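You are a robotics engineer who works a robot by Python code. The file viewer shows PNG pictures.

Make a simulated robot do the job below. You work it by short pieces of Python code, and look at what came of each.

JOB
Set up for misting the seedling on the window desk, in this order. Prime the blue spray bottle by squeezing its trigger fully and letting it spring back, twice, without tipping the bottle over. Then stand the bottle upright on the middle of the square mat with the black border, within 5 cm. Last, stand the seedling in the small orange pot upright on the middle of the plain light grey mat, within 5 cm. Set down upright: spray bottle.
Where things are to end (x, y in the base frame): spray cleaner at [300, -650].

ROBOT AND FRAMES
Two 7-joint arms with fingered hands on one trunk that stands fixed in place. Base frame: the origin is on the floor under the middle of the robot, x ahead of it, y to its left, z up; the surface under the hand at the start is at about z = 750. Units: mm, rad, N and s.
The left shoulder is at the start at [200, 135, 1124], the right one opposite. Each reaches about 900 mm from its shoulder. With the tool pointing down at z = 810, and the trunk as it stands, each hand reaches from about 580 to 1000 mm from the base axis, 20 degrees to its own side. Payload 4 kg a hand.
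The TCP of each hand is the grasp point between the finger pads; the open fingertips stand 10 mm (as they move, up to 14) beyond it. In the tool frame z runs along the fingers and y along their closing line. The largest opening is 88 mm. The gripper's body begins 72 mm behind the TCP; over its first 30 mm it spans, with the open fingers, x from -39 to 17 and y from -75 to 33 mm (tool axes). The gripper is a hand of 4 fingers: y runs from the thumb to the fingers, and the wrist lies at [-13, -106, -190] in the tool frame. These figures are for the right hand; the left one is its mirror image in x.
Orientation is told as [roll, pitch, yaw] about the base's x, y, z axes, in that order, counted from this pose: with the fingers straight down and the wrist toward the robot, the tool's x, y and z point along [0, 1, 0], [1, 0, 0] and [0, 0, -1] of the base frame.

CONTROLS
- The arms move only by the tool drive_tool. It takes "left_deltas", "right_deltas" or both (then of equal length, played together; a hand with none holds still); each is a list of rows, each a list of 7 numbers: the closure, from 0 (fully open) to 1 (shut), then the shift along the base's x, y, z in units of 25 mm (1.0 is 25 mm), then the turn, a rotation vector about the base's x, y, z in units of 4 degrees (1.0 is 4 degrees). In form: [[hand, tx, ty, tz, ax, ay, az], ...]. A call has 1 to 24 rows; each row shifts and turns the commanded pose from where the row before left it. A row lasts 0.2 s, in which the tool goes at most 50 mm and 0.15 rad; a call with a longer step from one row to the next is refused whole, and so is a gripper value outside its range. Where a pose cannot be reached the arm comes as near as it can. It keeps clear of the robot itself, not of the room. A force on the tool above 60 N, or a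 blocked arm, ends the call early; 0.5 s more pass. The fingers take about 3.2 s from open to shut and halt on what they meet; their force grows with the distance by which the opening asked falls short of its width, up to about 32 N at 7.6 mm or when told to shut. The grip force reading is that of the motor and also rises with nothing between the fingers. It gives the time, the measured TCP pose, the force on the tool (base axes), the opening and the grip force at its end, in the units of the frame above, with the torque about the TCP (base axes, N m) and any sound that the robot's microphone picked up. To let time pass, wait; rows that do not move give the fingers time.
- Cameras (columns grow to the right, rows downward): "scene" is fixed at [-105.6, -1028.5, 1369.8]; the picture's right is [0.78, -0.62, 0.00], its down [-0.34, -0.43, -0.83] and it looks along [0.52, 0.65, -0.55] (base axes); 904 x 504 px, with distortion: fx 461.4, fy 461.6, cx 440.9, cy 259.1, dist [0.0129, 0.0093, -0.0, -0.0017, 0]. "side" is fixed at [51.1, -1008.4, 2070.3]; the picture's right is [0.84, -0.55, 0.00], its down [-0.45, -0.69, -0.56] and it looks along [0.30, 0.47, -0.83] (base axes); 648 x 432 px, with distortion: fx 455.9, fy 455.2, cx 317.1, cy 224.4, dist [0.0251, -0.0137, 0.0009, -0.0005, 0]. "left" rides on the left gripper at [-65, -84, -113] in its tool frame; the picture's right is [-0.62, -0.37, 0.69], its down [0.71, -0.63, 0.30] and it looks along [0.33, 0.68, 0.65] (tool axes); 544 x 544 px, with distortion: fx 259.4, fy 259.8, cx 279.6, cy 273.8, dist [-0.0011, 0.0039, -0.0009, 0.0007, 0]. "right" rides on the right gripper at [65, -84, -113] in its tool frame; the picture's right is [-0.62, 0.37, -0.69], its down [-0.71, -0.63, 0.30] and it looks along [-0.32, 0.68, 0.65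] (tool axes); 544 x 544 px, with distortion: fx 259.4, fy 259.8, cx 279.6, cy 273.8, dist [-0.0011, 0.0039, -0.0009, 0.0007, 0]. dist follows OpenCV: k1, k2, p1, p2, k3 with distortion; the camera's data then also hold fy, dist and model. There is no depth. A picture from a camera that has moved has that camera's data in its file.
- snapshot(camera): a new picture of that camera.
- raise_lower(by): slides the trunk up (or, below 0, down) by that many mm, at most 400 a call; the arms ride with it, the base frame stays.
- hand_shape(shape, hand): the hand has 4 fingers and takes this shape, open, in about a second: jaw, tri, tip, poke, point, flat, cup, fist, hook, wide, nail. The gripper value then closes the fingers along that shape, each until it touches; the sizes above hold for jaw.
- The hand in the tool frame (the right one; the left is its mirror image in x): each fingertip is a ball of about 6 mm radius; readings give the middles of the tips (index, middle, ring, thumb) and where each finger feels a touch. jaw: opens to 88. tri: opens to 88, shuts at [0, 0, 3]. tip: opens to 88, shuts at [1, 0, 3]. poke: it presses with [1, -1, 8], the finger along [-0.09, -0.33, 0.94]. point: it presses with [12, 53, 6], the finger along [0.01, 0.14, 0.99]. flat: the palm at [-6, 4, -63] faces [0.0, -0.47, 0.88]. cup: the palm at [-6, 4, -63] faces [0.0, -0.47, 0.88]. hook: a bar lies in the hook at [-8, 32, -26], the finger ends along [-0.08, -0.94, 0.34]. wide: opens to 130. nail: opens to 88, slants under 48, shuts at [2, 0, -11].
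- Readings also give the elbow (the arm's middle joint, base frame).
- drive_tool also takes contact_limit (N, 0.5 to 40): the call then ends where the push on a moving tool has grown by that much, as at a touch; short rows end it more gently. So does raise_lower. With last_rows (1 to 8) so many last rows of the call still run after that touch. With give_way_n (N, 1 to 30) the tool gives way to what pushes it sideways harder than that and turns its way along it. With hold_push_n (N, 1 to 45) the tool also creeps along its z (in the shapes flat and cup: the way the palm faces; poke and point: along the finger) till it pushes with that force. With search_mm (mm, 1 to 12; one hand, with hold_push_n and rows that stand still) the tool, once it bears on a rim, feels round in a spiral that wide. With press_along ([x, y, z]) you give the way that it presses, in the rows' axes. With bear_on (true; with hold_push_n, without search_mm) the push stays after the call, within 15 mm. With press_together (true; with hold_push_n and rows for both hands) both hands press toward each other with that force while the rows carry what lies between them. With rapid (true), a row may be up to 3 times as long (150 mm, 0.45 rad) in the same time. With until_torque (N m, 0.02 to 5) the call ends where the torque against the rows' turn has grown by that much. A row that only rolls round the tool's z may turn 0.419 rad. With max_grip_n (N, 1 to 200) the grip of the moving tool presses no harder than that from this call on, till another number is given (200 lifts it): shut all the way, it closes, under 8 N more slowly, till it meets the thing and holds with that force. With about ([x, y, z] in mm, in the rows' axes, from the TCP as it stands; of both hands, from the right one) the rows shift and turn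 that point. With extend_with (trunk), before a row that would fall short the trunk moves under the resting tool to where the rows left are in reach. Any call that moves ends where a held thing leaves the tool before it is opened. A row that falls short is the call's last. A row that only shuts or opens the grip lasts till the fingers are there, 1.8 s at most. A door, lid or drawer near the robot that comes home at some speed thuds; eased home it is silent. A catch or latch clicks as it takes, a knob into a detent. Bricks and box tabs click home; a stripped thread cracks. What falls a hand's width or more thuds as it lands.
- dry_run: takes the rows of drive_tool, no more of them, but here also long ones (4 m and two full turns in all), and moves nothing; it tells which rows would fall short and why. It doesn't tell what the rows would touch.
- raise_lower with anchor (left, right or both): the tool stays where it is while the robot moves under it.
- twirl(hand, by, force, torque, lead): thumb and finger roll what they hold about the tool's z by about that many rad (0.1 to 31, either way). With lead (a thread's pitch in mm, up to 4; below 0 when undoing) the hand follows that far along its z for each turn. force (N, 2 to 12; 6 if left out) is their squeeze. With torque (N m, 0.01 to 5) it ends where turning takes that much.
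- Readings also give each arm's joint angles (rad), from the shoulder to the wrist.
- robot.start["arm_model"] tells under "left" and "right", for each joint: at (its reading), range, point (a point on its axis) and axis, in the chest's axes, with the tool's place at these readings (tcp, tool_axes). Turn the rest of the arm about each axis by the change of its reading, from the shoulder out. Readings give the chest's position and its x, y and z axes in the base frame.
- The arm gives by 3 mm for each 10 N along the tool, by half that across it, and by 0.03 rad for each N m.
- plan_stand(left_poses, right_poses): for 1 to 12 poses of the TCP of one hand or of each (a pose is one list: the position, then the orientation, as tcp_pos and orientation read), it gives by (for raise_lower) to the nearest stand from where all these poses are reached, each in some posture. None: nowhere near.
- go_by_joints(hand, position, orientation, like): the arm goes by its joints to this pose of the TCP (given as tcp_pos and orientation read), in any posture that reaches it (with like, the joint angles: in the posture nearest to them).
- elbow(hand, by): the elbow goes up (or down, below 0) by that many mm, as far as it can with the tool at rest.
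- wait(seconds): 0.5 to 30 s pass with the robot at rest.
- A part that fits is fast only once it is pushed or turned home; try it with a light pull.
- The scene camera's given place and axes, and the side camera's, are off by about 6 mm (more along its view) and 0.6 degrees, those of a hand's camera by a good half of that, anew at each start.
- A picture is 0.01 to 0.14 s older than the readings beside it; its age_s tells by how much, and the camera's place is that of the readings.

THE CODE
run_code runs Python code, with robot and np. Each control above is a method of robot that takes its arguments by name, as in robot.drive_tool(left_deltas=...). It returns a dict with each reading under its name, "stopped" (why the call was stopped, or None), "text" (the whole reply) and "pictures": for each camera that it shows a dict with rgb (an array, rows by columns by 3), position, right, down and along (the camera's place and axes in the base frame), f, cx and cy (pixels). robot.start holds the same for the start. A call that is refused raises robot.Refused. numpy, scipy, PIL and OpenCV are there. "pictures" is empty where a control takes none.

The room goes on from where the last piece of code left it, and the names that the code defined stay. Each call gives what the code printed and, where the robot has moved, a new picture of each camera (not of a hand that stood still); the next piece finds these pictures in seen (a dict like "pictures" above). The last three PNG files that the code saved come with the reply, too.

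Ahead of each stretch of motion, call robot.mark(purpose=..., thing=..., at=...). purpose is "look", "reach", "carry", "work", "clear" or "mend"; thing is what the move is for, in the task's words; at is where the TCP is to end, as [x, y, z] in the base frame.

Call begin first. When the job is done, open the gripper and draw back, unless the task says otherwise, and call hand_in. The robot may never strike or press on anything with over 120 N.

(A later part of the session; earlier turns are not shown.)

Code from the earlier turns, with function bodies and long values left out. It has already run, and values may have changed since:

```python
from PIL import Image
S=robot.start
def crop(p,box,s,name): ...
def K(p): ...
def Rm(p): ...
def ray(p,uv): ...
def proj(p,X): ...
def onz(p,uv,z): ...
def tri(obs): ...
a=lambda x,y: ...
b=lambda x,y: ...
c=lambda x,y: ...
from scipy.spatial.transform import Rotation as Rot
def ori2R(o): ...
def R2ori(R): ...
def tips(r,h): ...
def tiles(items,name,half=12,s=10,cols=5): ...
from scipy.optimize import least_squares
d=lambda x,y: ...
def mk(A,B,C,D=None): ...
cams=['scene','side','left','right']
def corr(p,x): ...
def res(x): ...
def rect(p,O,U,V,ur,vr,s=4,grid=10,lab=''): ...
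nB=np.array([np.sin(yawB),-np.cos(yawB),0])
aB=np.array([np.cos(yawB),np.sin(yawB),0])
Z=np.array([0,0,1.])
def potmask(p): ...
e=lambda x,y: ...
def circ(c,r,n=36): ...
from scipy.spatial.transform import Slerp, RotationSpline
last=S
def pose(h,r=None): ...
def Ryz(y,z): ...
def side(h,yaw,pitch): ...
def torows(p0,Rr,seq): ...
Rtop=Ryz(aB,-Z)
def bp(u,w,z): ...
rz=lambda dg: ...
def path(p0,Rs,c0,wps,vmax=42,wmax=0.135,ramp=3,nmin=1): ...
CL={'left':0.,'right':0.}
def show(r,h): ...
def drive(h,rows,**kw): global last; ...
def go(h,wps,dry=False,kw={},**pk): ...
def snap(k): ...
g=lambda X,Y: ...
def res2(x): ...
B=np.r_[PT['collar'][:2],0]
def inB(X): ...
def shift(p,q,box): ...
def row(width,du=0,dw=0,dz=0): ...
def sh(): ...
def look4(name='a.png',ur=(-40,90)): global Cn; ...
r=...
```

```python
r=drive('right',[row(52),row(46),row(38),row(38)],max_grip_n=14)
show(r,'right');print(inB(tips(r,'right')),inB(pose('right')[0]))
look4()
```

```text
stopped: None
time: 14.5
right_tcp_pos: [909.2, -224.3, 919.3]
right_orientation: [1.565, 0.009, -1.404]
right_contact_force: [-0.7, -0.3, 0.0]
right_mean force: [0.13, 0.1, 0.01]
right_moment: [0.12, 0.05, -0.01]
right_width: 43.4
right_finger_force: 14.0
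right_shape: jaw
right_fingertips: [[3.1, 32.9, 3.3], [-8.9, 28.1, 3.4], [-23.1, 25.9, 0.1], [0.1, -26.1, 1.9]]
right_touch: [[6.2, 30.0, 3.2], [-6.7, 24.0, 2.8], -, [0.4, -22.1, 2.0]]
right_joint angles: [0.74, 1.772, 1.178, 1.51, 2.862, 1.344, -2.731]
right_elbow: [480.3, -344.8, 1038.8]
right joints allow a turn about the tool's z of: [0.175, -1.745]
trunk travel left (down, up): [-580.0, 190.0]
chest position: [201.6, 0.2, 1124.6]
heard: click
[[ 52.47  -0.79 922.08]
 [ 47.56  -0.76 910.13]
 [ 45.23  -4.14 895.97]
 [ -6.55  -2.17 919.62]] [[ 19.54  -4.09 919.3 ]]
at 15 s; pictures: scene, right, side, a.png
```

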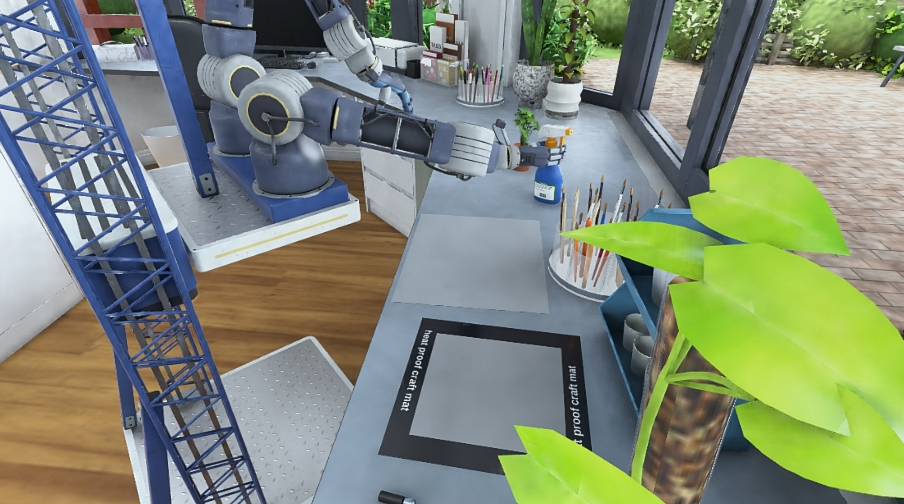

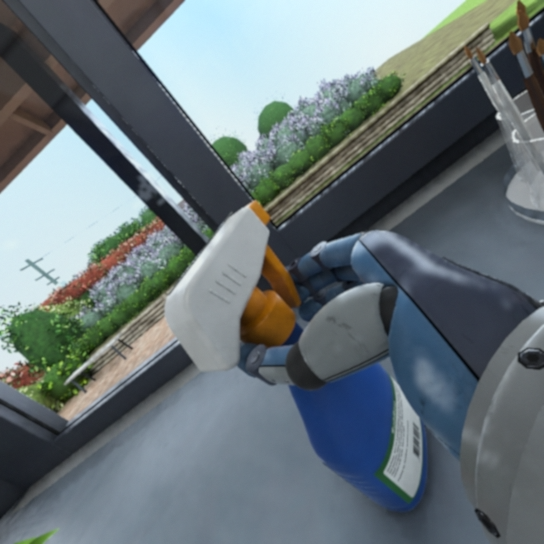

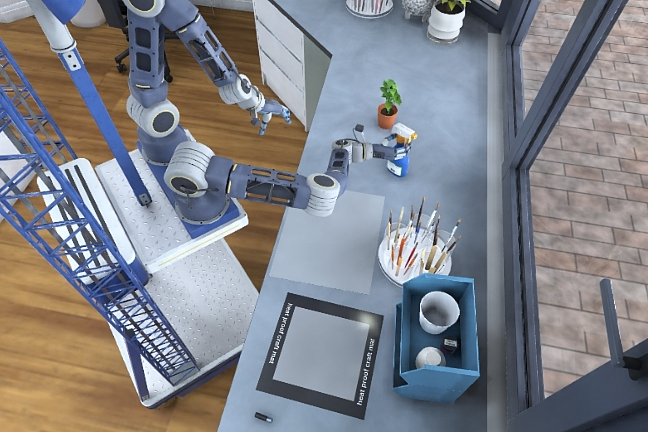

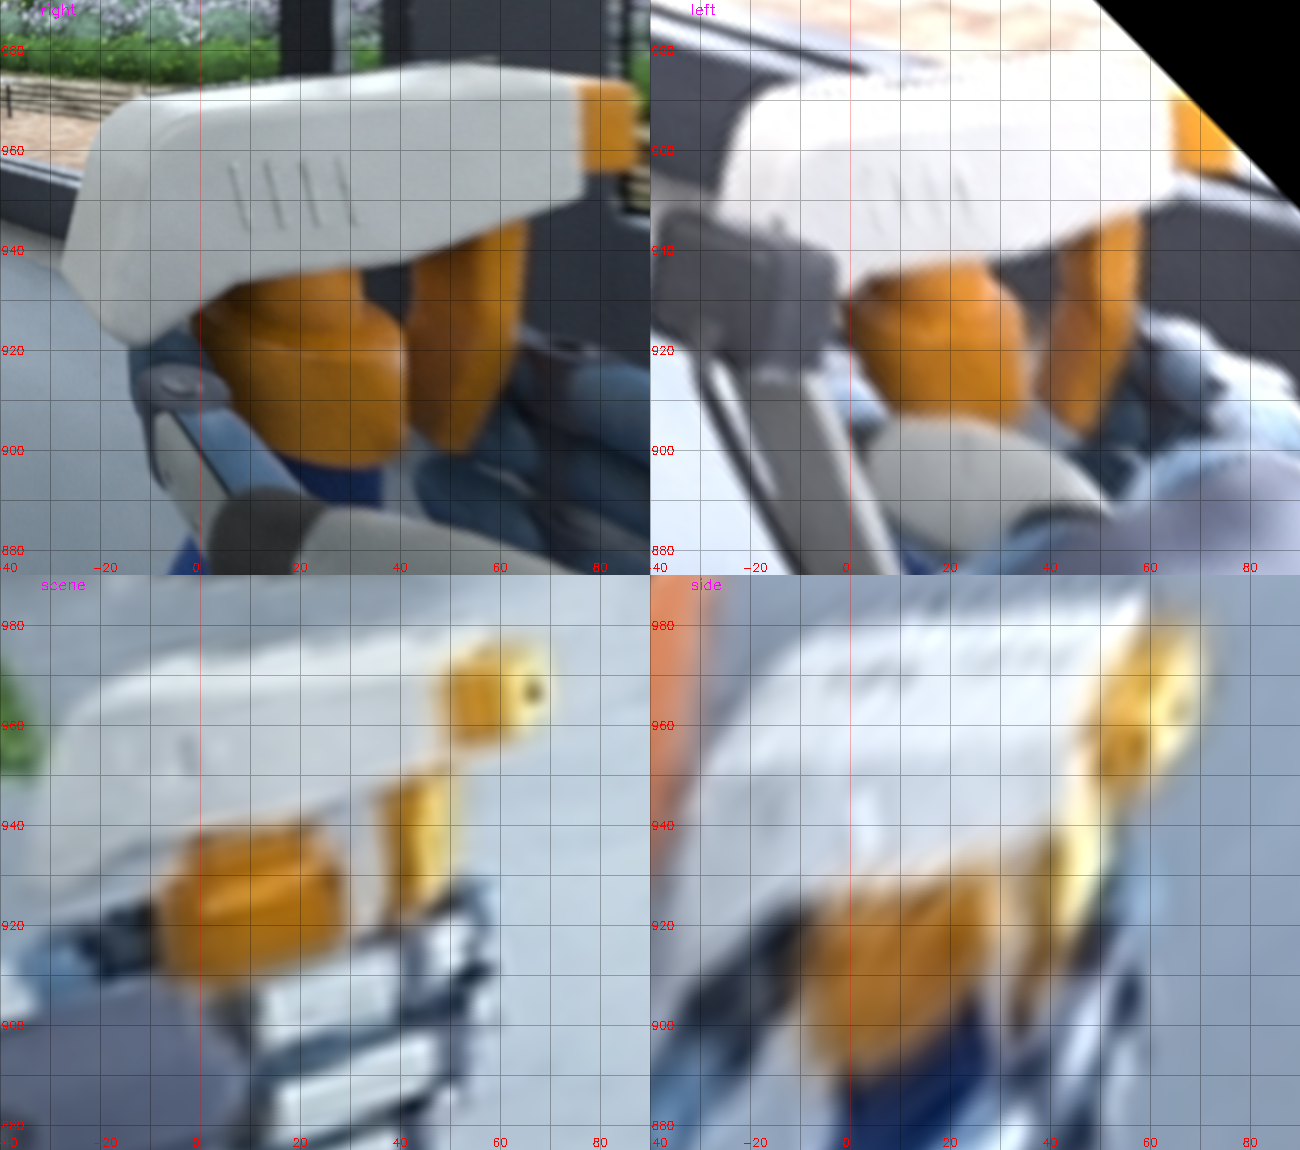

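```python
robot.mark(purpose='work',thing='spray bottle trigger, let it spring back',at=[float(v) for v in bp(39,-6,918)])
r=drive('right',[row(50,1.5,0,-.7),row(55,2.5,0,-.7),row(60,2.5),row(65,2.7),row(70,2.8),row(75,2.8,-1),row(80,2.7,-2),row(85,1,-3)])
show(r,'right');print(inB(tips(r,'right')),inB(pose('right')[0]))
look4(ur=(-30,100))
```

```text
stopped: None
time: 17.2
right_tcp_pos: [905.5, -243.7, 916.4]
right_orientation: [1.565, 0.004, -1.404]
right_contact_force: [-0.6, 0.6, 0.3]
right_moment: [0.0, 0.0, -0.02]
right_width: 77.9
right_finger_force: 0.0
right_shape: jaw
right_fingertips: [[5.6, 48.4, 1.8], [-10.0, 49.5, 2.9], [-22.1, 49.3, 0.6], [0.3, -48.9, 1.3]]
right_joint angles: [0.773, 1.761, 1.159, 1.51, 2.85, 1.318, -2.71]
right_elbow: [478.4, -356.4, 1042.1]
right joints allow a turn about the tool's z of: [0.175, -1.745]
trunk travel left (down, up): [-580.0, 190.0]
chest position: [201.5, 0.2, 1124.6]
[[ 86.48  -9.17 921.8 ]
 [ 87.52  -8.17 906.19]
 [ 87.27 -10.54 894.1 ]
 [-10.84  -9.63 916.89]] [[ 38.05 -10.97 916.4 ]]
at 19 s; pictures: scene, right, side, a.png
```

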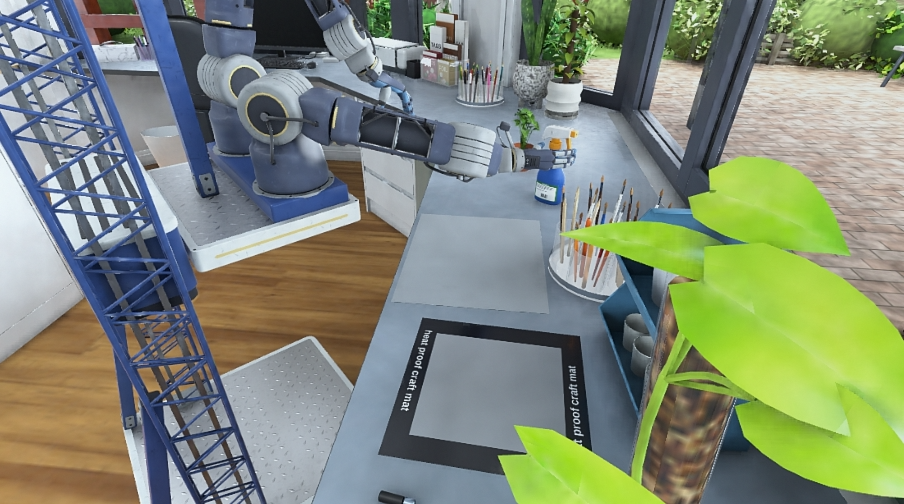

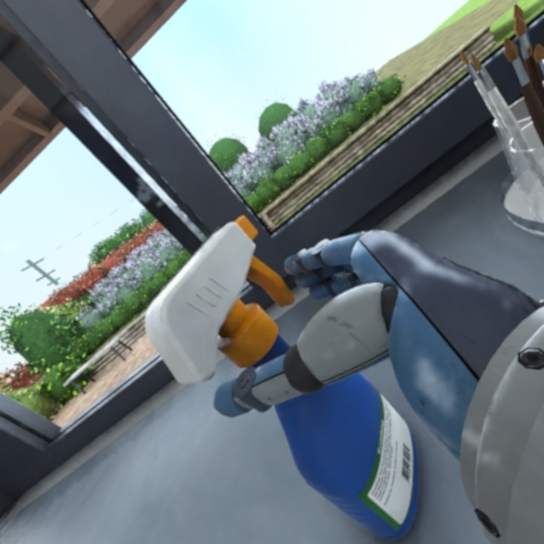

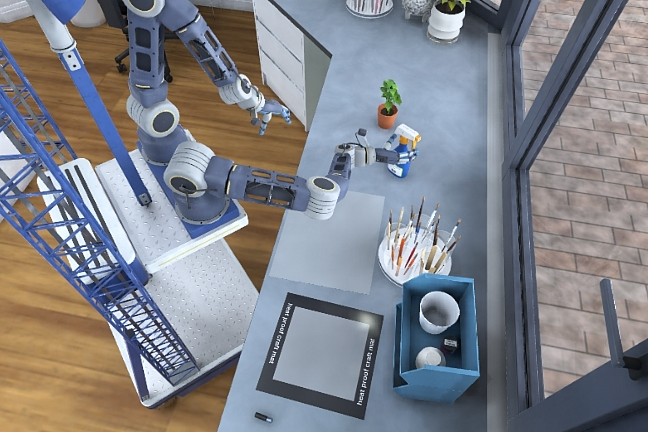

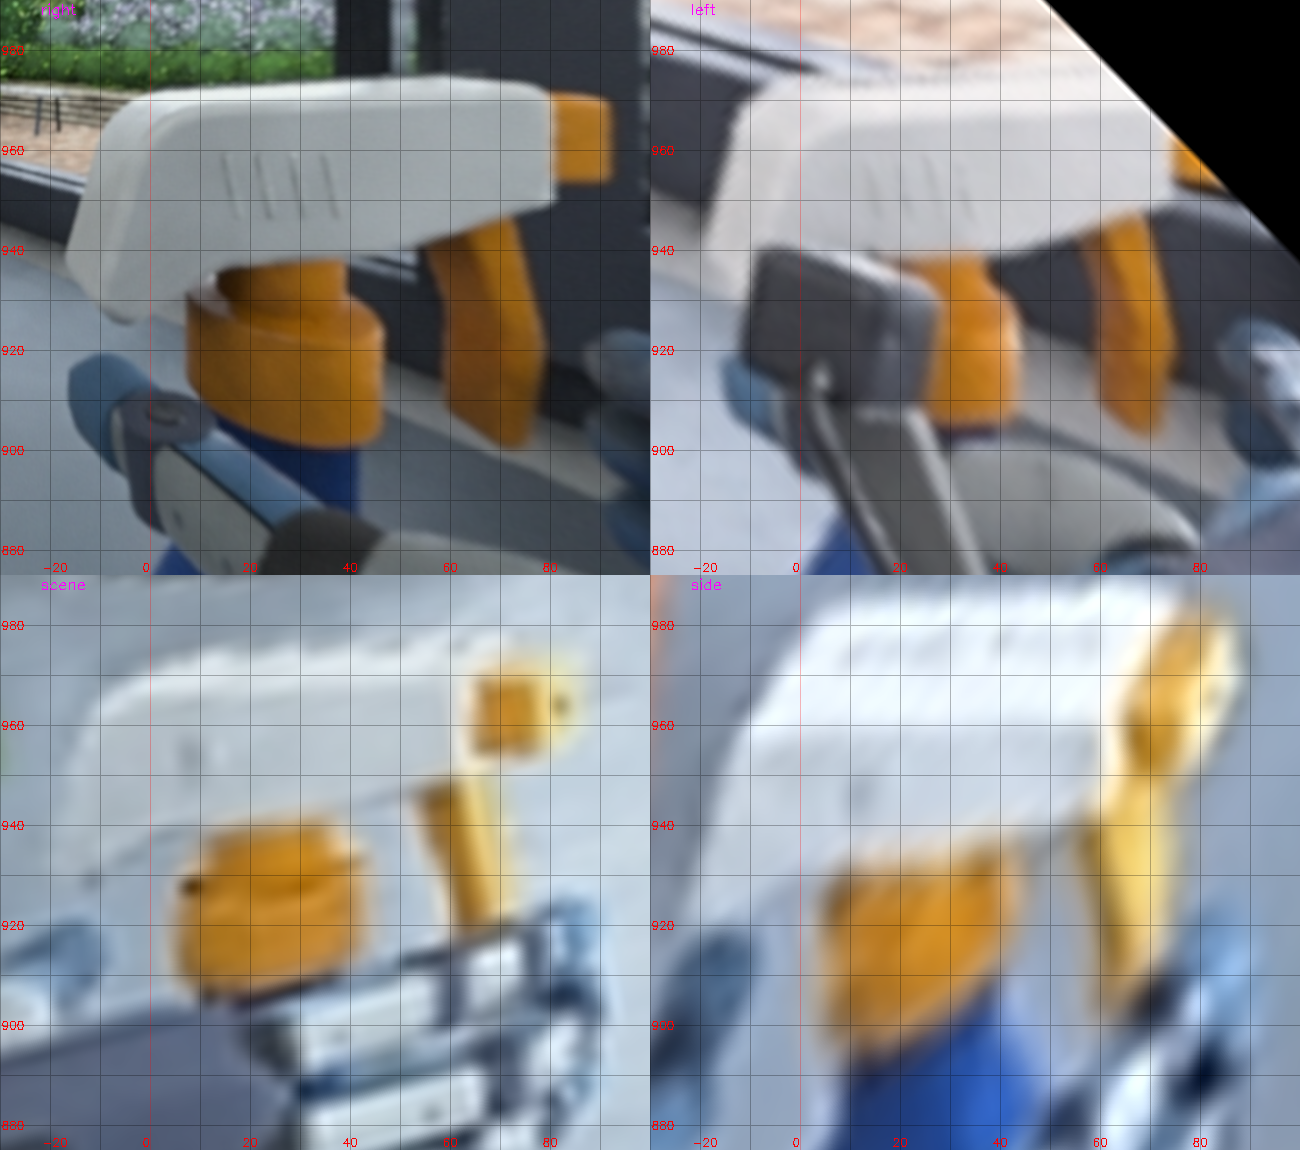

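```python
B=B+nB*25-aB*1.5;print(B)
def seg(p,q,r0,r1,n=6): return [np.r_[np.array(p)+(np.array(q)-np.array(p))*t,r0+(r1-r0)*t] for t in np.linspace(0,1,n)]
def handpts(cl,h='right',wmax=88):
    y=wmax*(1-cl)/2+6;L=[]
    for xx,xb in [(5,8),(-9,-11),(-23,-29)]:
        L+=seg([xx,y,4],[xb,(y+50)/2+3,-30],7,9)+seg([xb,(y+50)/2+3,-30],[xb,30,-62],9,11)
    L+=seg([0,-y,4],[0,-25,-75],7,14,10)+seg([5,25,-68],[5,-30,-100],14,14)+seg([-25,25,-68],[-25,-30,-100],14,14)+seg([-13,-60,-130],[-13,-106,-190],40,62,3)+[np.array([65,-84,-113,25])]
    L=np.array(L)
    if h=='left':L[:,0]*=-1
    return L
def boxd(Q,lo,hi): return np.linalg.norm(np.maximum(np.maximum(np.array(lo)-Q,Q-np.array(hi)),0),axis=1)
def clr(seq):
    o=[]
    for p,R,cl in seq:
        H=handpts(cl);Q=inB(p+H[:,:3]@R.T)
        dd=np.min([boxd(Q,[-40,-13,930],[60,13,976]),boxd(Q,[30,-7,904],[48,7,950]),boxd(Q,[-16,-16,860],[16,16,940]),boxd(Q,[-40,-26,750],[40,26,860])],0)-H[:,3];o.append(dd.min())
    return np.array(o)
p,R=pose('right');sl=Slerp([0,1],Rot.from_matrix([R,Rtop]));f=lambda t:sl(t).as_matrix()
W=[(bp(13,-42,920),f(0.03),.03),(bp(11,-66,965),f(.33),.1),(bp(6,-48,1012),f(.66),.2),(bp(1,-6,1012),f(.93),.3),(bp(0,0,990),Rtop,.35),(bp(0,0,959),Rtop,.45)]
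sq=path(p,R,CL['right'],W,vmax=22,ramp=2);print(len(sq),clr(sq))
print(go('right',W,dry=True,vmax=22,ramp=2))
```

```text
[ 912.66 -229.25    0.  ]
20 [ 1.35 10.89 19.1  22.31 23.83 23.48 21.37 21.06 21.24 21.63 25.22 27.7
 27.36 27.28 26.94 28.22 25.91 14.42  8.79  7.03]
20 rows
right hand would fall short: row 6, 7, 8, 9 (row 6: joint 5, 7 at its end (1 is at the shoulder); short by 13.0 mm and 0.14 rad; another posture of the arm reaches the last pose; with extend_with the robot looks for a place from which the rows are in reach)
right fingertips at the last pose, as now bent (base frame): [[960.0, -216.0, 958.0], [963.0, -230.0, 957.0], [965.0, -243.0, 960.0], [865.0, -237.0, 959.0]]
at 22 s; pictures: scene, side
```

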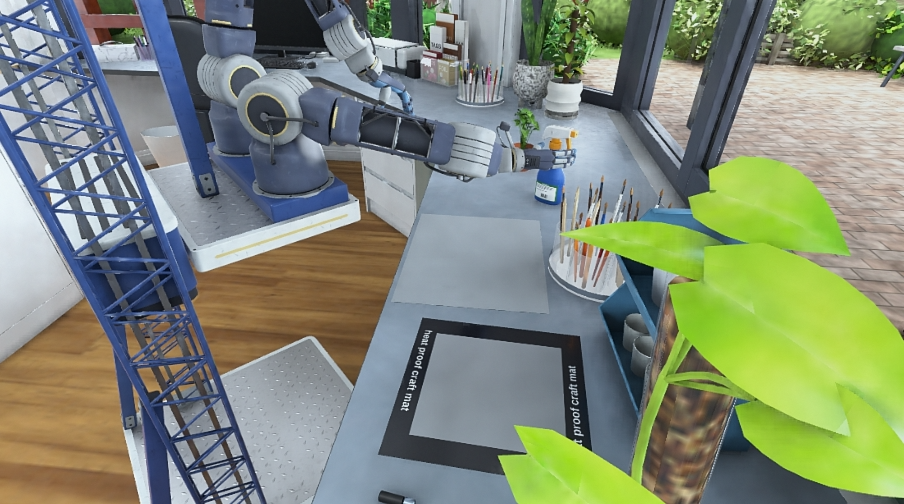

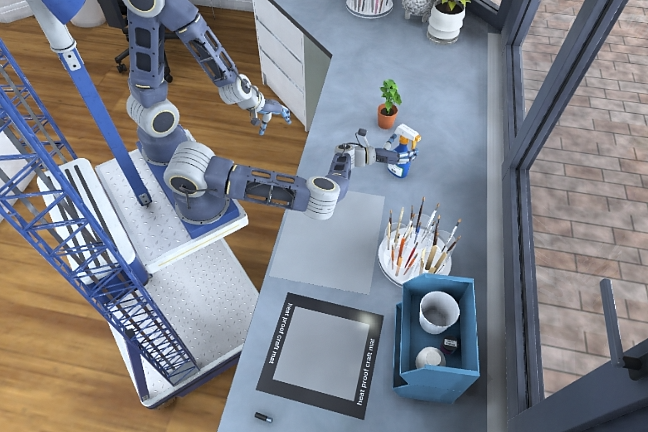

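```python
AM=S['arm_model']
def fk(h,q,chest=None,full=False):
    m=AM[h];R=np.eye(3);t=np.zeros(3);pts=[]
    for i in range(7):
        pt=np.array(m['point'][i]);pts.append(R@pt+t)
        Ri=Rot.from_rotvec(np.array(m['axis'][i])/np.linalg.norm(m['axis'][i])*(q[i]-m['at'][i])).as_matrix()
        t=t+R@(pt-Ri@pt);R=R@Ri
    ch=np.array(last['chest position']) if chest is None else np.array(chest)
    o=(R@np.array(m['tcp'])+t+ch,R@np.array(m['tool_axes']).T)
    return o+(np.array(pts)+ch,) if full else o
def ik(h,p,R,q0,chest=None,wm=0.0):
    rg=np.array(AM[h]['range']);q0=np.clip(q0,rg[:,0]+1e-3,rg[:,1]-1e-3);mid=rg.mean(1);hw=(rg[:,1]-rg[:,0])/2
    def f_(q):
        a_,b_=fk(h,q,chest);return np.r_[a_-p,200*Rot.from_matrix(b_@R.T).as_rotvec(),1.0*(q-q0),wm*((q-mid)/hw)**3]
    s=least_squares(f_,q0,bounds=(rg[:,0],rg[:,1]));return s.x,np.linalg.norm(s.fun[:6])
q0=np.array(last['right_joint angles']);print(fk('right',q0)[0],pose('right')[0])
q1,e_=ik('right',bp(0,0,1000),Rtop,np.array([.5,1.3,.8,1,2.2,.5,-2.4]),wm=2);print(q1,e_)
for sd in range(6):
    print(ik('right',bp(0,0,1000),Rtop,q0+np.random.RandomState(sd).randn(7)*.7,wm=3))
for t in np.linspace(0,1,9):
    a_,b_=fk('right',q0+(q1-q0)*t);print(inB(a_)[0],np.degrees(R2ori(b_)),np.degrees(R2ori(f(t))))
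```

```text
[ 905.29 -242.69  919.99] [ 905.5 -243.7  916.4]
[ 0.66  1.27  1.21  1.05  1.91 -0.79 -2.96] 0.06108490194615542
(array([ 0.68,  1.34,  1.35,  1.05,  1.76, -0.87, -2.93]), np.float64(0.12553474881265939))
(array([ 0.47,  1.05,  0.59,  1.05,  2.7 , -0.55,  2.98]), np.float64(0.10403589409491817))
(array([-0.1 ,  1.07, -0.69,  1.05,  1.21,  0.78, -1.02]), np.float64(0.03079656037811213))
(array([0.23, 2.06, 2.57, 1.23, 2.86, 1.56, 0.23]), np.float64(148.72580380903727))
(array([ 0.67,  1.3 ,  1.28,  1.05,  1.83, -0.83, -2.94]), np.float64(0.11364350653161762))
(array([0.23, 2.06, 2.57, 1.23, 2.86, 1.56, 0.23]), np.float64(148.72580320205554))
[ 12.02  -9.51 919.99] [ 89.99   0.21 -80.51] [ 89.67   0.23 -80.44]
[-19.14  28.6  953.27] [ 88.41  -7.13 -66.51] [ 80.37  -7.7  -71.1 ]
[-52.19  53.03 976.86] [ 82.6  -14.83 -52.46] [ 69.67 -13.9  -60.34]
[-80.18  65.06 988.77] [ 72.42 -21.08 -37.78] [ 57.68 -17.89 -48.31]
[-96.63  66.75 990.31] [ 58.51 -24.19 -22.64] [ 44.89 -19.29 -35.48]
[-96.88  60.15 985.82] [ 42.66 -23.07  -8.58] [ 32.09 -17.96 -22.64]
[-79.21  46.69 981.62] [ 27.08 -17.84   2.23] [ 20.07 -14.04 -10.57]
[-45.28  26.8  984.46] [12.91 -9.64  8.41] [ 9.33 -7.89  0.22]
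[ -0.02  -0.02 999.99] [-0.01 -0.01  9.59] [-0.   0.   9.6]
at 22 s; pictures: none, as the robot has not moved
```

```python
import time
fj=lambda t:Rot.from_matrix(fk('right',q0+(q1-q0)*t)[1]).as_matrix()
ra=lambda ax,dg:Rot.from_rotvec(np.array(ax)*np.radians(dg)).as_matrix()
def dr(h,seq):
    return robot.dry_run(**{h+'_deltas':torows(*pose(h),seq)})['text'].split('\n')[0]
for tl in [-25,-12,0,12,25]:
    Rg=ra(aB,tl)@Rtop
    qg,e_=ik('right',bp(0,0,959),Rg,q1,wm=3);print(tl,Rg[:,2],qg,round(e_,1))
    fj=lambda t:Rot.from_matrix(fk('right',q0+(qg-q0)*t)[1]).as_matrix()
    W=[(bp(13,-42,920),fj(0.03),.03),(bp(11,-66,965),fj(.33),.1),(bp(6,-48,1012),fj(.66),.2),(bp(1,-6,1012),fj(.93),.3),(bp(0,0,990),Rg,.35),(bp(0,0,959),Rg,.45)]
    sq=path(*pose('right'),CL['right'],W,vmax=26,wmax=.145,ramp=1.5)
    for ye in [-30,-60]:
        ext=[(bp(0,0,1000),Rg,.5),([620,-320,1005],rz(ye*.3)@Rg,.5),([300,-650,1000],rz(ye)@Rg,.5),([300,-650,960],rz(ye)@Rg,.5)]
        t0=time.time();print('  ',len(sq),ye,dr('right',(sq+ext)[:24]),round(time.time()-t0,1))
```

```text
-25 [ 0.07 -0.42 -0.91] [ 0.49  1.14  0.82  1.23  1.48 -0.68 -2.52] 0.0
   22 -30 every row is in reach 4.4
   22 -60 every row is in reach 1.2
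-12 [ 0.03 -0.21 -0.98] [ 0.62  1.26  1.09  1.16  1.61 -0.73 -2.73] 0.1
   21 -30 every row is in reach 1.2
   21 -60 every row is in reach 1.2
0 [ 0.  0. -1.] [ 0.69  1.39  1.31  1.07  1.71 -0.81 -2.9 ] 0.1
   19 -30 every row is in reach 1.3
   19 -60 every row is in reach 1.2
12 [-0.03  0.21 -0.98] [ 0.71  1.6   1.69  0.98  1.6  -0.99 -3.  ] 2.5
   19 -30 every row is in reach 1.3
   19 -60 every row is in reach 1.2
25 [-0.07  0.42 -0.91] [ 0.72  1.73  1.91  0.94  1.58 -1.07 -3.  ] 13.7
   18 -30 every row is in reach 1.3
   18 -60 every row is in reach 1.1
at 27 s; pictures: scene, side
```

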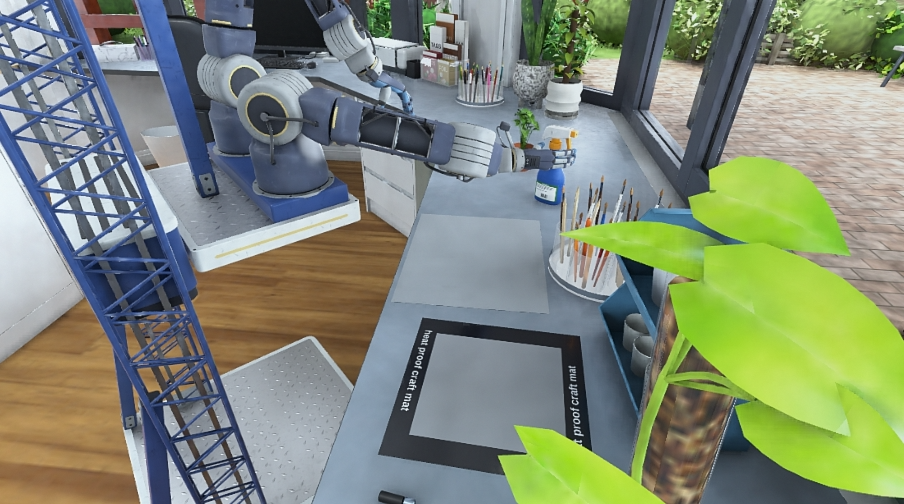

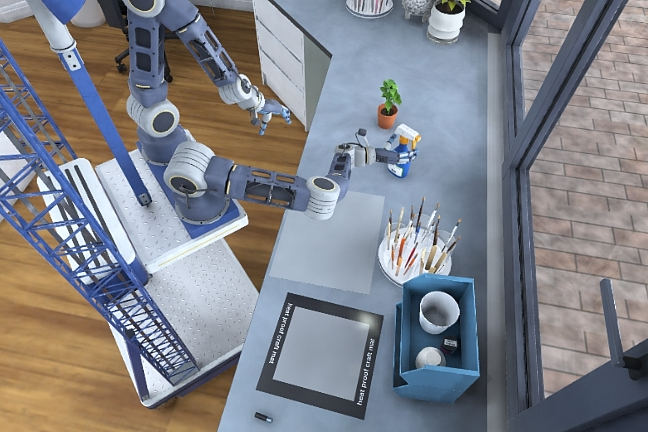

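```python
Rg=ra(aB,-8)@Rtop
qg,e_=ik('right',bp(0,0,959),Rg,q1,wm=3)
fj=lambda t:Rot.from_matrix(fk('right',q0+(qg-q0)*t)[1]).as_matrix()
W=[(bp(13,-42,920),fj(0.03),.03),(bp(11,-66,965),fj(.33),.1),(bp(6,-48,1012),fj(.66),.2),(bp(-4,-6,1012),fj(.93),.3),(bp(-3,0,990),Rg,.33),(bp(-1,0,958),Rg,.42)]
sq=path(*pose('right'),CL['right'],W,vmax=22,wmax=.125,ramp=2);cc=clr(sq);print(len(sq),cc)
t=dr('right',sq);print(t)
if t.startswith('every') and cc[1:].min()>7 and len(sq)<=24:
    robot.mark(purpose='reach',thing='spray bottle',at=[float(v) for v in W[-1][0]])
    r=go('right',W,vmax=22,wmax=.125,ramp=2)
    print(inB(tips(r,'right')),inB(pose('right')[0]))
    look4(ur=(-55,75))
```

```text
24 [ 1.25  9.97 16.75 18.56 19.37 19.01 17.44 14.72 12.28  9.28 10.09 15.95
 22.57 27.45 28.76 28.5  28.27 28.18 29.58 31.91 25.72 14.75  9.3   7.52]
every row is in reach
24 rows
stopped: None
time: 34.6
right_tcp_pos: [912.9, -227.9, 959.5]
right_orientation: [-0.139, -0.001, 0.171]
right_contact_force: [0.6, -0.3, 0.6]
right_moment: [0.01, 0.01, 0.02]
right_width: 51.2
right_finger_force: 0.1
right_shape: jaw
right_fingertips: [[4.4, 30.9, 3.4], [-9.3, 31.9, 2.9], [-22.6, 32.0, 0.1], [0.7, -31.8, 2.5]]
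right_joint angles: [0.065, 0.997, -0.185, 1.15, 0.592, 0.393, -0.81]
right_elbow: [522.3, -163.0, 1289.0]
right joints allow a turn about the tool's z of: [0.349, -0.698]
trunk travel left (down, up): [-580.0, 190.0]
chest position: [201.6, 0.4, 1124.4]
[[ -5.28  31.35 955.55]
 [  8.21  32.4  957.95]
 [ 20.99  32.54 962.56]
 [ -1.53 -31.34 956.9 ]] [[ -1.29   0.46 959.5 ]]
at 35 s; pictures: scene, right, side, a.png
```

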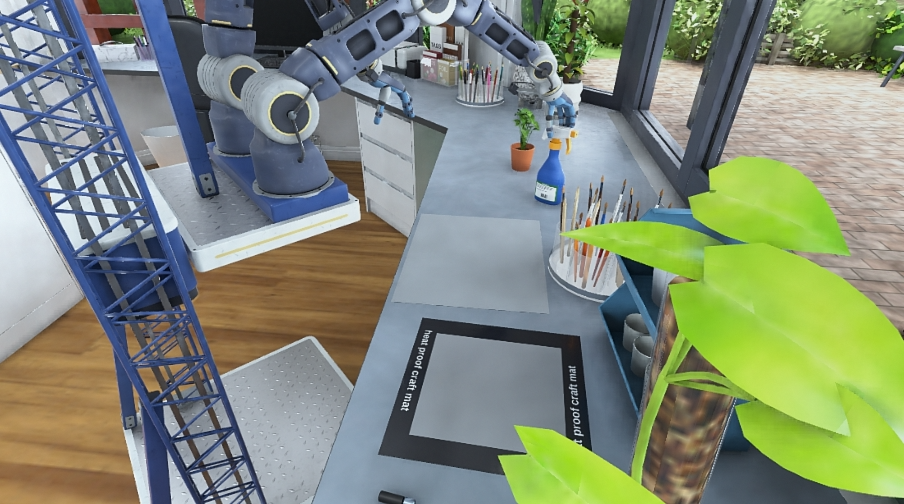

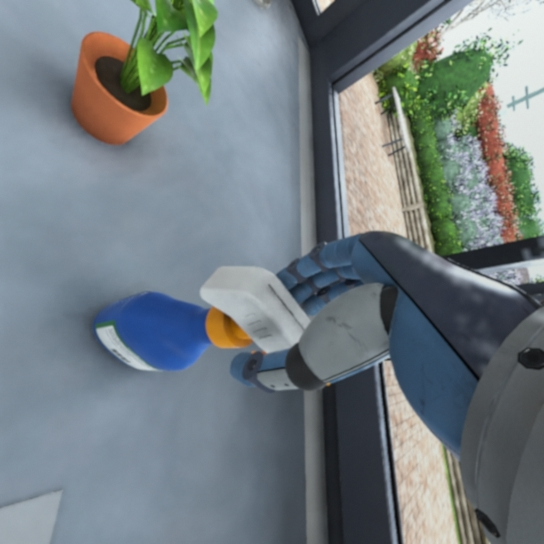

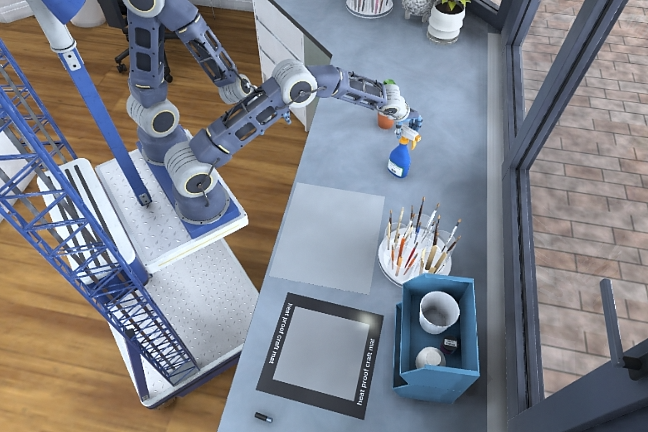

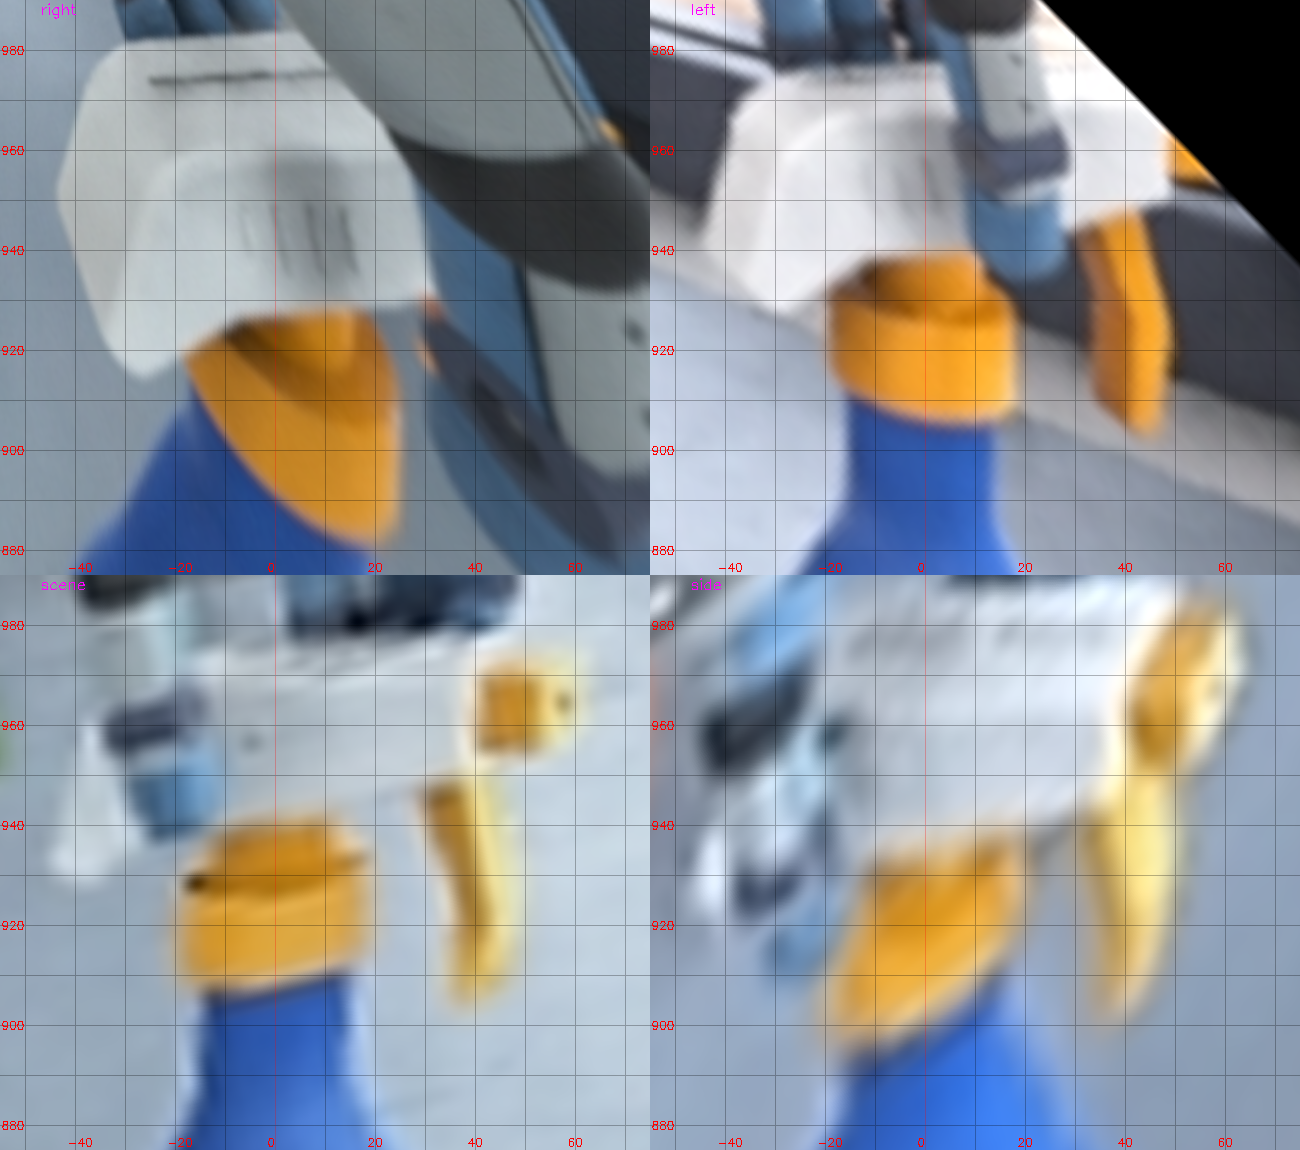

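```python
Cpre=Cn
r=drive('right',[[1.,0,0,0,0,0,0]],max_grip_n=22)
show(r,'right');print(inB(tips(r,'right')),inB(pose('right')[0]))
def full(name='a.png',O=None,zr=(735,1000)):
    global Cn
    Cn={k:snap(k) for k in cams}
    Image.fromarray(np.hstack([rect(Cn[k],B if O is None else O,nB,Z,(-60,70),zr,3,lab=k) for k in ['left','scene','side']])).save(name)
full()
```

```text
stopped: None
time: 36.6
right_tcp_pos: [913.2, -228.1, 959.4]
right_orientation: [-0.139, -0.003, 0.171]
right_contact_force: [0.9, -0.6, 0.7]
right_mean force: [0.13, 0.13, 0.15]
right_moment: [-0.01, 0.01, -0.04]
right_width: 16.9
right_finger_force: 21.9
right_shape: jaw
right_fingertips: [[5.4, 15.2, 3.7], [-9.0, 14.2, 2.8], [-22.9, 12.3, 0.1], [1.5, -15.9, 2.6]]
right_touch: [[4.7, 12.7, 2.4], [-9.1, 11.4, 3.4], [-23.2, 8.7, -0.2], [0.5, -13.7, 2.1]]
right_joint angles: [0.065, 0.998, -0.183, 1.148, 0.592, 0.393, -0.812]
right_elbow: [521.9, -163.5, 1290.6]
right joints allow a turn about the tool's z of: [0.349, -0.698]
trunk travel left (down, up): [-580.0, 190.0]
chest position: [201.6, 0.3, 1124.4]
[[ -5.93  15.92 955.03]
 [  8.21  14.96 957.92]
 [ 21.61  13.09 962.51]
 [ -2.11 -15.17 956.57]] [[ -1.04   0.72 959.4 ]]
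at 37 s; pictures: scene, right, side, a.png
```

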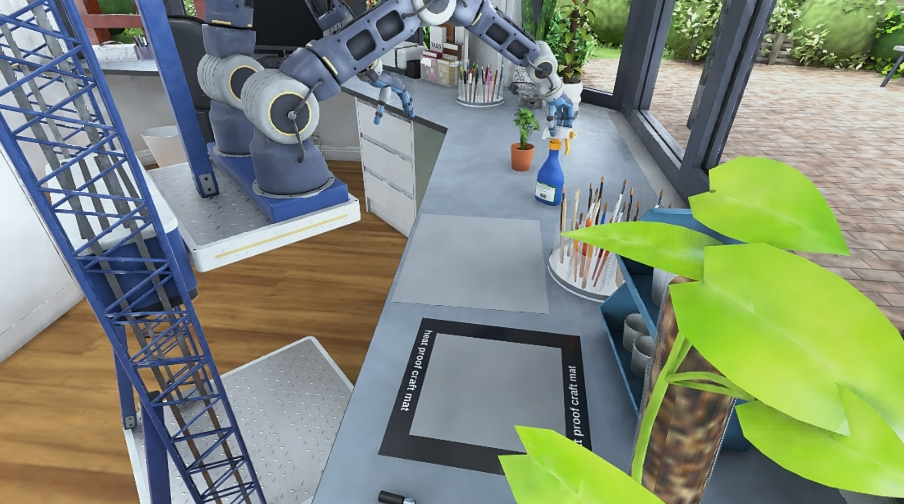

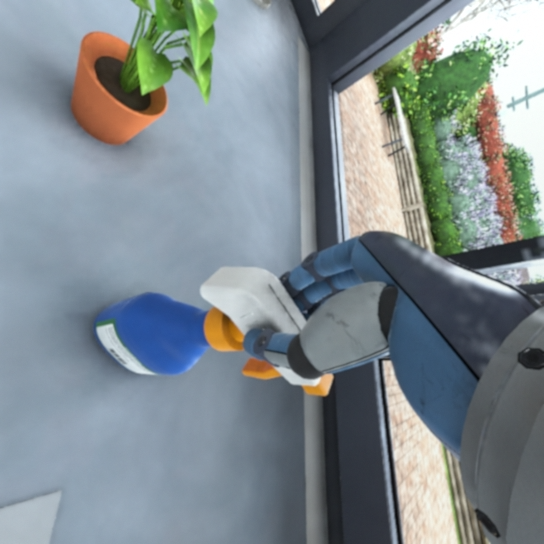

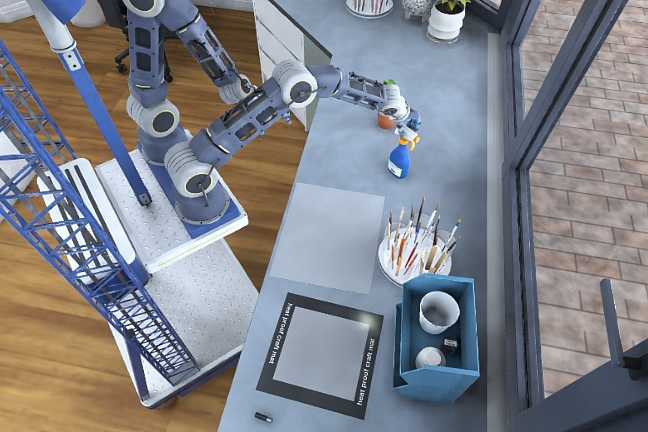

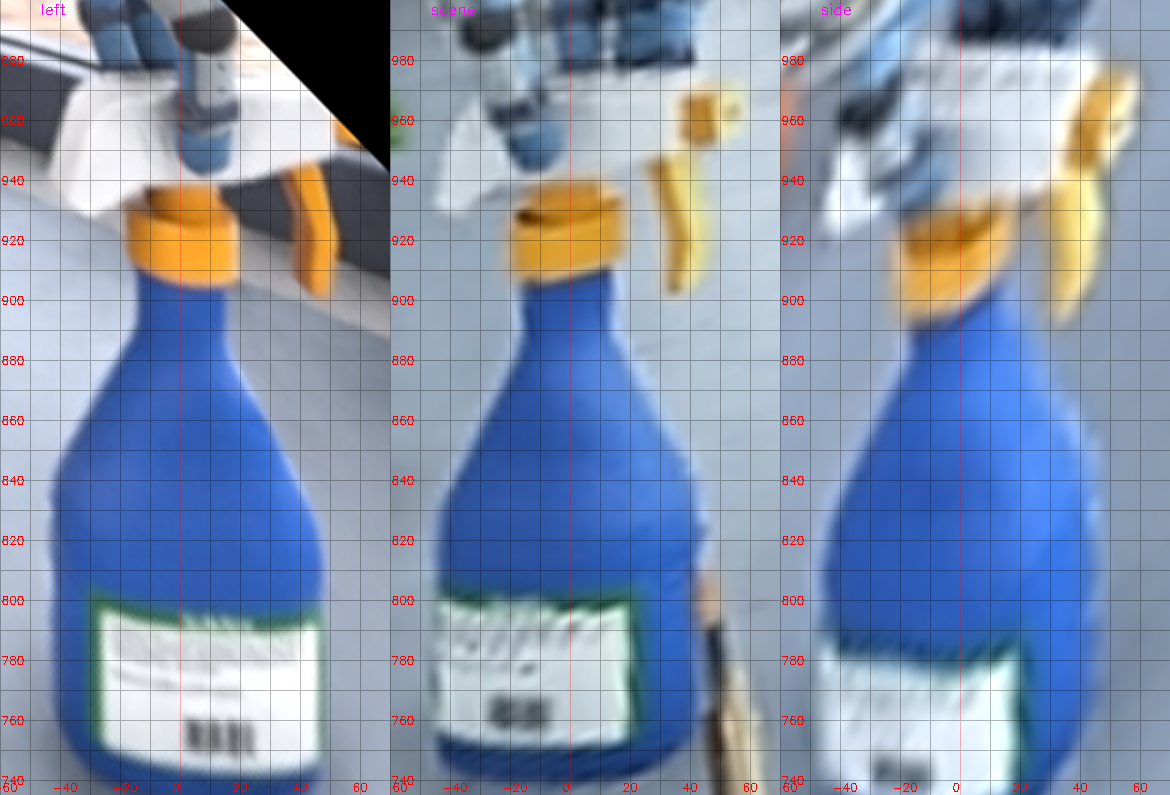

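```python
pg,Rgm=pose('right');Cgrip=Cn;rgrip=r
off=rz(-50)@(pg-B-Z*pg[2]);TB=np.array([299,-650,0])+off
W=[(pg+[-4,-1,30],Rgm,1),([830,-252,1012],rz(-4)@Rgm,1),([630,-322,1015],rz(-16)@Rgm,1),([450,-455,1015],rz(-33)@Rgm,1),(TB+[18,25,1005],rz(-48)@Rgm,1),(TB+[0,0,974],rz(-50)@Rgm,1)]
sq=path(pg,Rgm,1,W,vmax=42,ramp=3.5);t=dr('right',sq);print(len(sq),t)
if t.startswith('every') and len(sq)<=24:
    robot.mark(purpose='carry',thing='spray bottle',at=[float(v) for v in TB+[0,0,960]])
    r=go('right',W,vmax=42,ramp=3.5)
    Cn={k:snap(k) for k in cams}
    Image.fromarray(np.hstack([np.asarray(c_['right']['rgb']).astype(np.uint8)[220:440,60:380] for c_ in (Cgrip,Cn)])).resize((1600,550),Image.BICUBIC).save('a.png')
```

```text
23 every row is in reach
23 rows
stopped: None
time: 41.6
right_tcp_pos: [300.8, -649.3, 972.0]
right_orientation: [-0.137, 0.003, -0.706]
right_contact_force: [-0.4, -0.5, -4.6]
right_moment: [0.0, -0.01, 0.01]
right_width: 15.5
right_finger_force: 21.7
right_shape: jaw
right_fingertips: [[5.0, 14.3, 2.6], [-9.0, 14.2, 2.8], [-22.9, 12.3, 0.1], [-0.4, -16.8, 3.1]]
right_touch: [[5.4, 11.6, 3.0], [-9.3, 10.0, 3.3], [-22.0, 9.8, -0.1], [-0.3, -12.4, 2.8]]
right_joint angles: [2.019, 0.682, 0.667, 1.974, 0.005, 0.066, -0.929]
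right_elbow: [112.8, -371.8, 1385.9]
right joints allow a turn about the tool's z of: [5.411, -3.142]
trunk travel left (down, up): [-580.0, 190.0]
chest position: [201.6, -0.9, 1125.4]
at 42 s; pictures: scene, right, side, a.png
```

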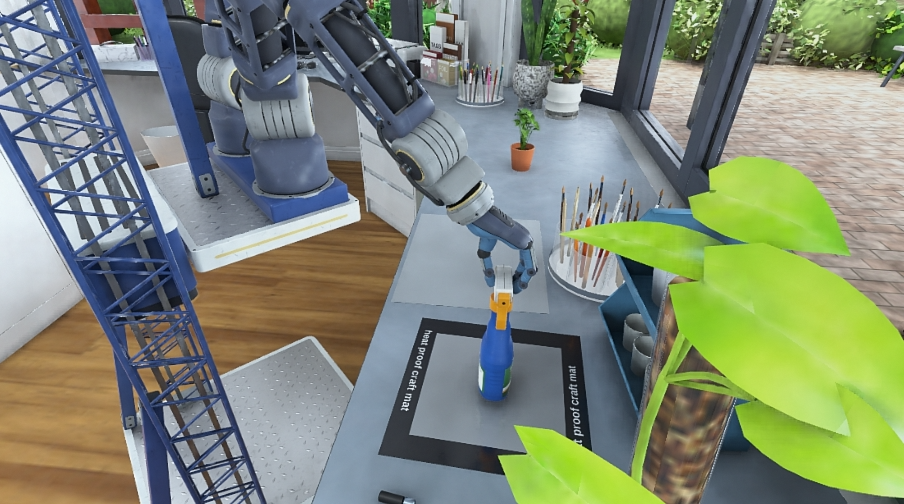

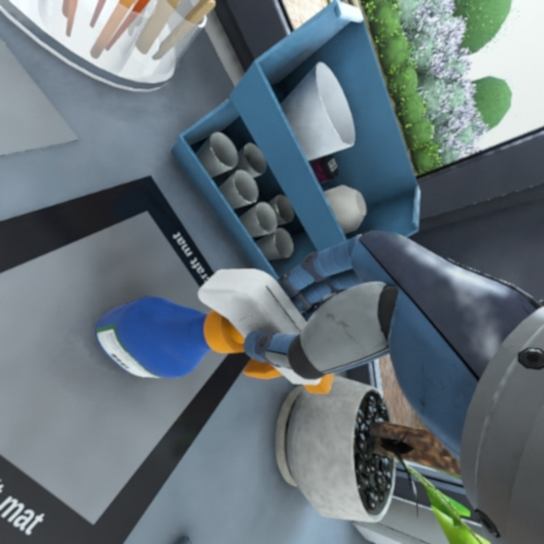

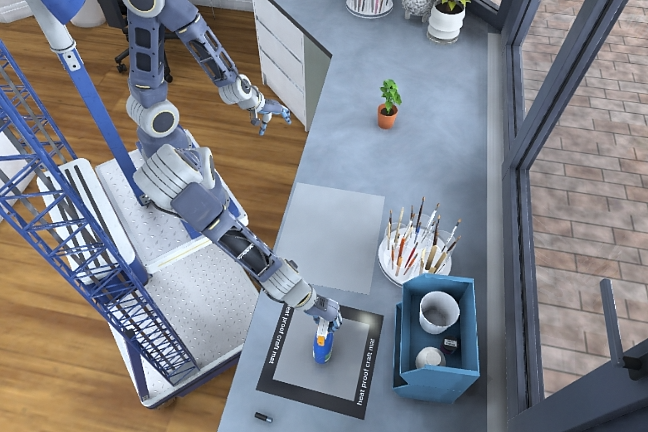

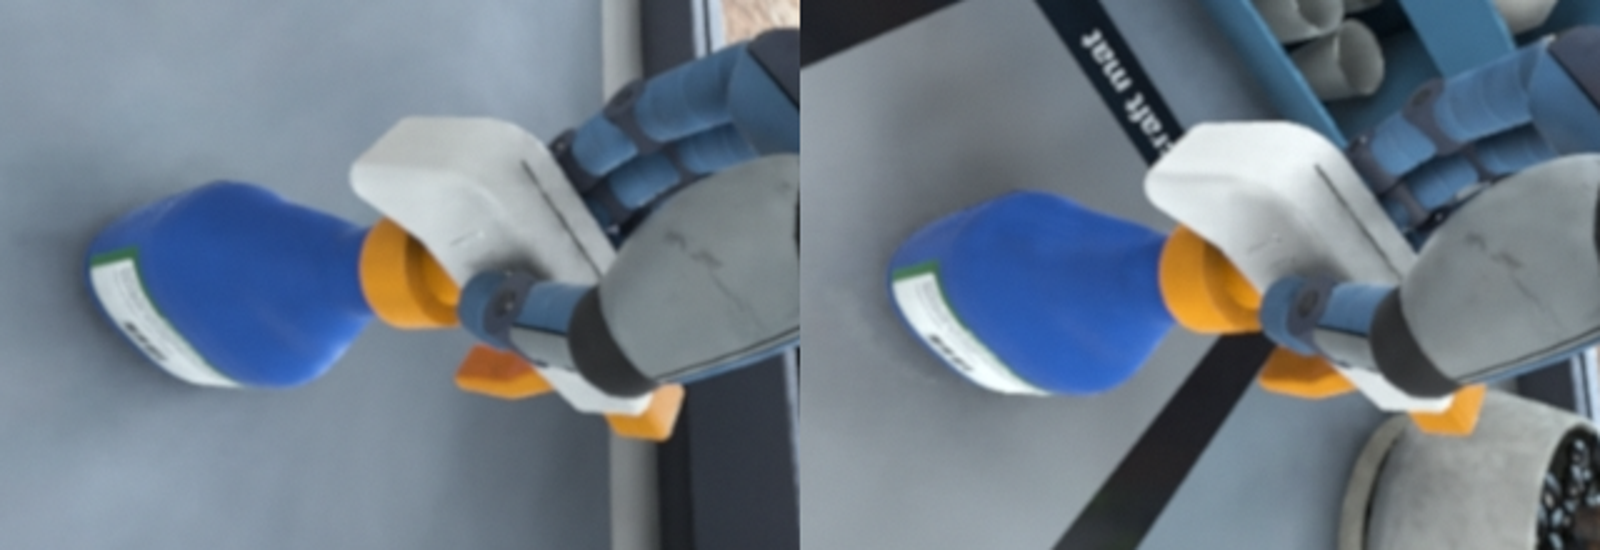

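```python
r=drive('right',[[1.,0,0,-dz/25,0,0,0] for dz in (4,4,3,2,2,1.5,1.5,1.5)],contact_limit=3.5)
show(r,'right')
```

```text
stopped: stopped in row 6 (right hand): the force on the tool changed by as much as was asked; the commanded pose now lies on the row's line, as far along as the tool got
time: 43.3
right_tcp_pos: [299.2, -649.9, 960.6]
right_orientation: [-0.138, 0.003, -0.706]
right_contact_force: [0.1, 0.1, -4.9]
right_moment: [0.01, -0.01, 0.01]
right_width: 15.5
right_finger_force: 21.7
right_shape: jaw
right_fingertips: [[5.0, 14.3, 2.6], [-9.0, 14.2, 2.8], [-22.9, 12.3, 0.1], [-0.4, -16.8, 3.1]]
right_touch: [[4.6, 11.3, 3.2], [-9.4, 10.4, 2.4], [-22.5, 9.9, -0.2], [0.4, -12.5, 3.8]]
right_joint angles: [2.012, 0.703, 0.658, 1.979, -0.002, 0.042, -0.932]
right_elbow: [109.5, -374.6, 1379.6]
right joints allow a turn about the tool's z of: [5.585, -3.142]
trunk travel left (down, up): [-580.0, 190.0]
chest position: [201.6, -0.9, 1125.4]
stopped in row 6 (right hand): the force on the tool changed by as much as was asked; the commanded pose now lies on the row's line, as far along as the tool got
at 43 s; pictures: scene, right, side
```

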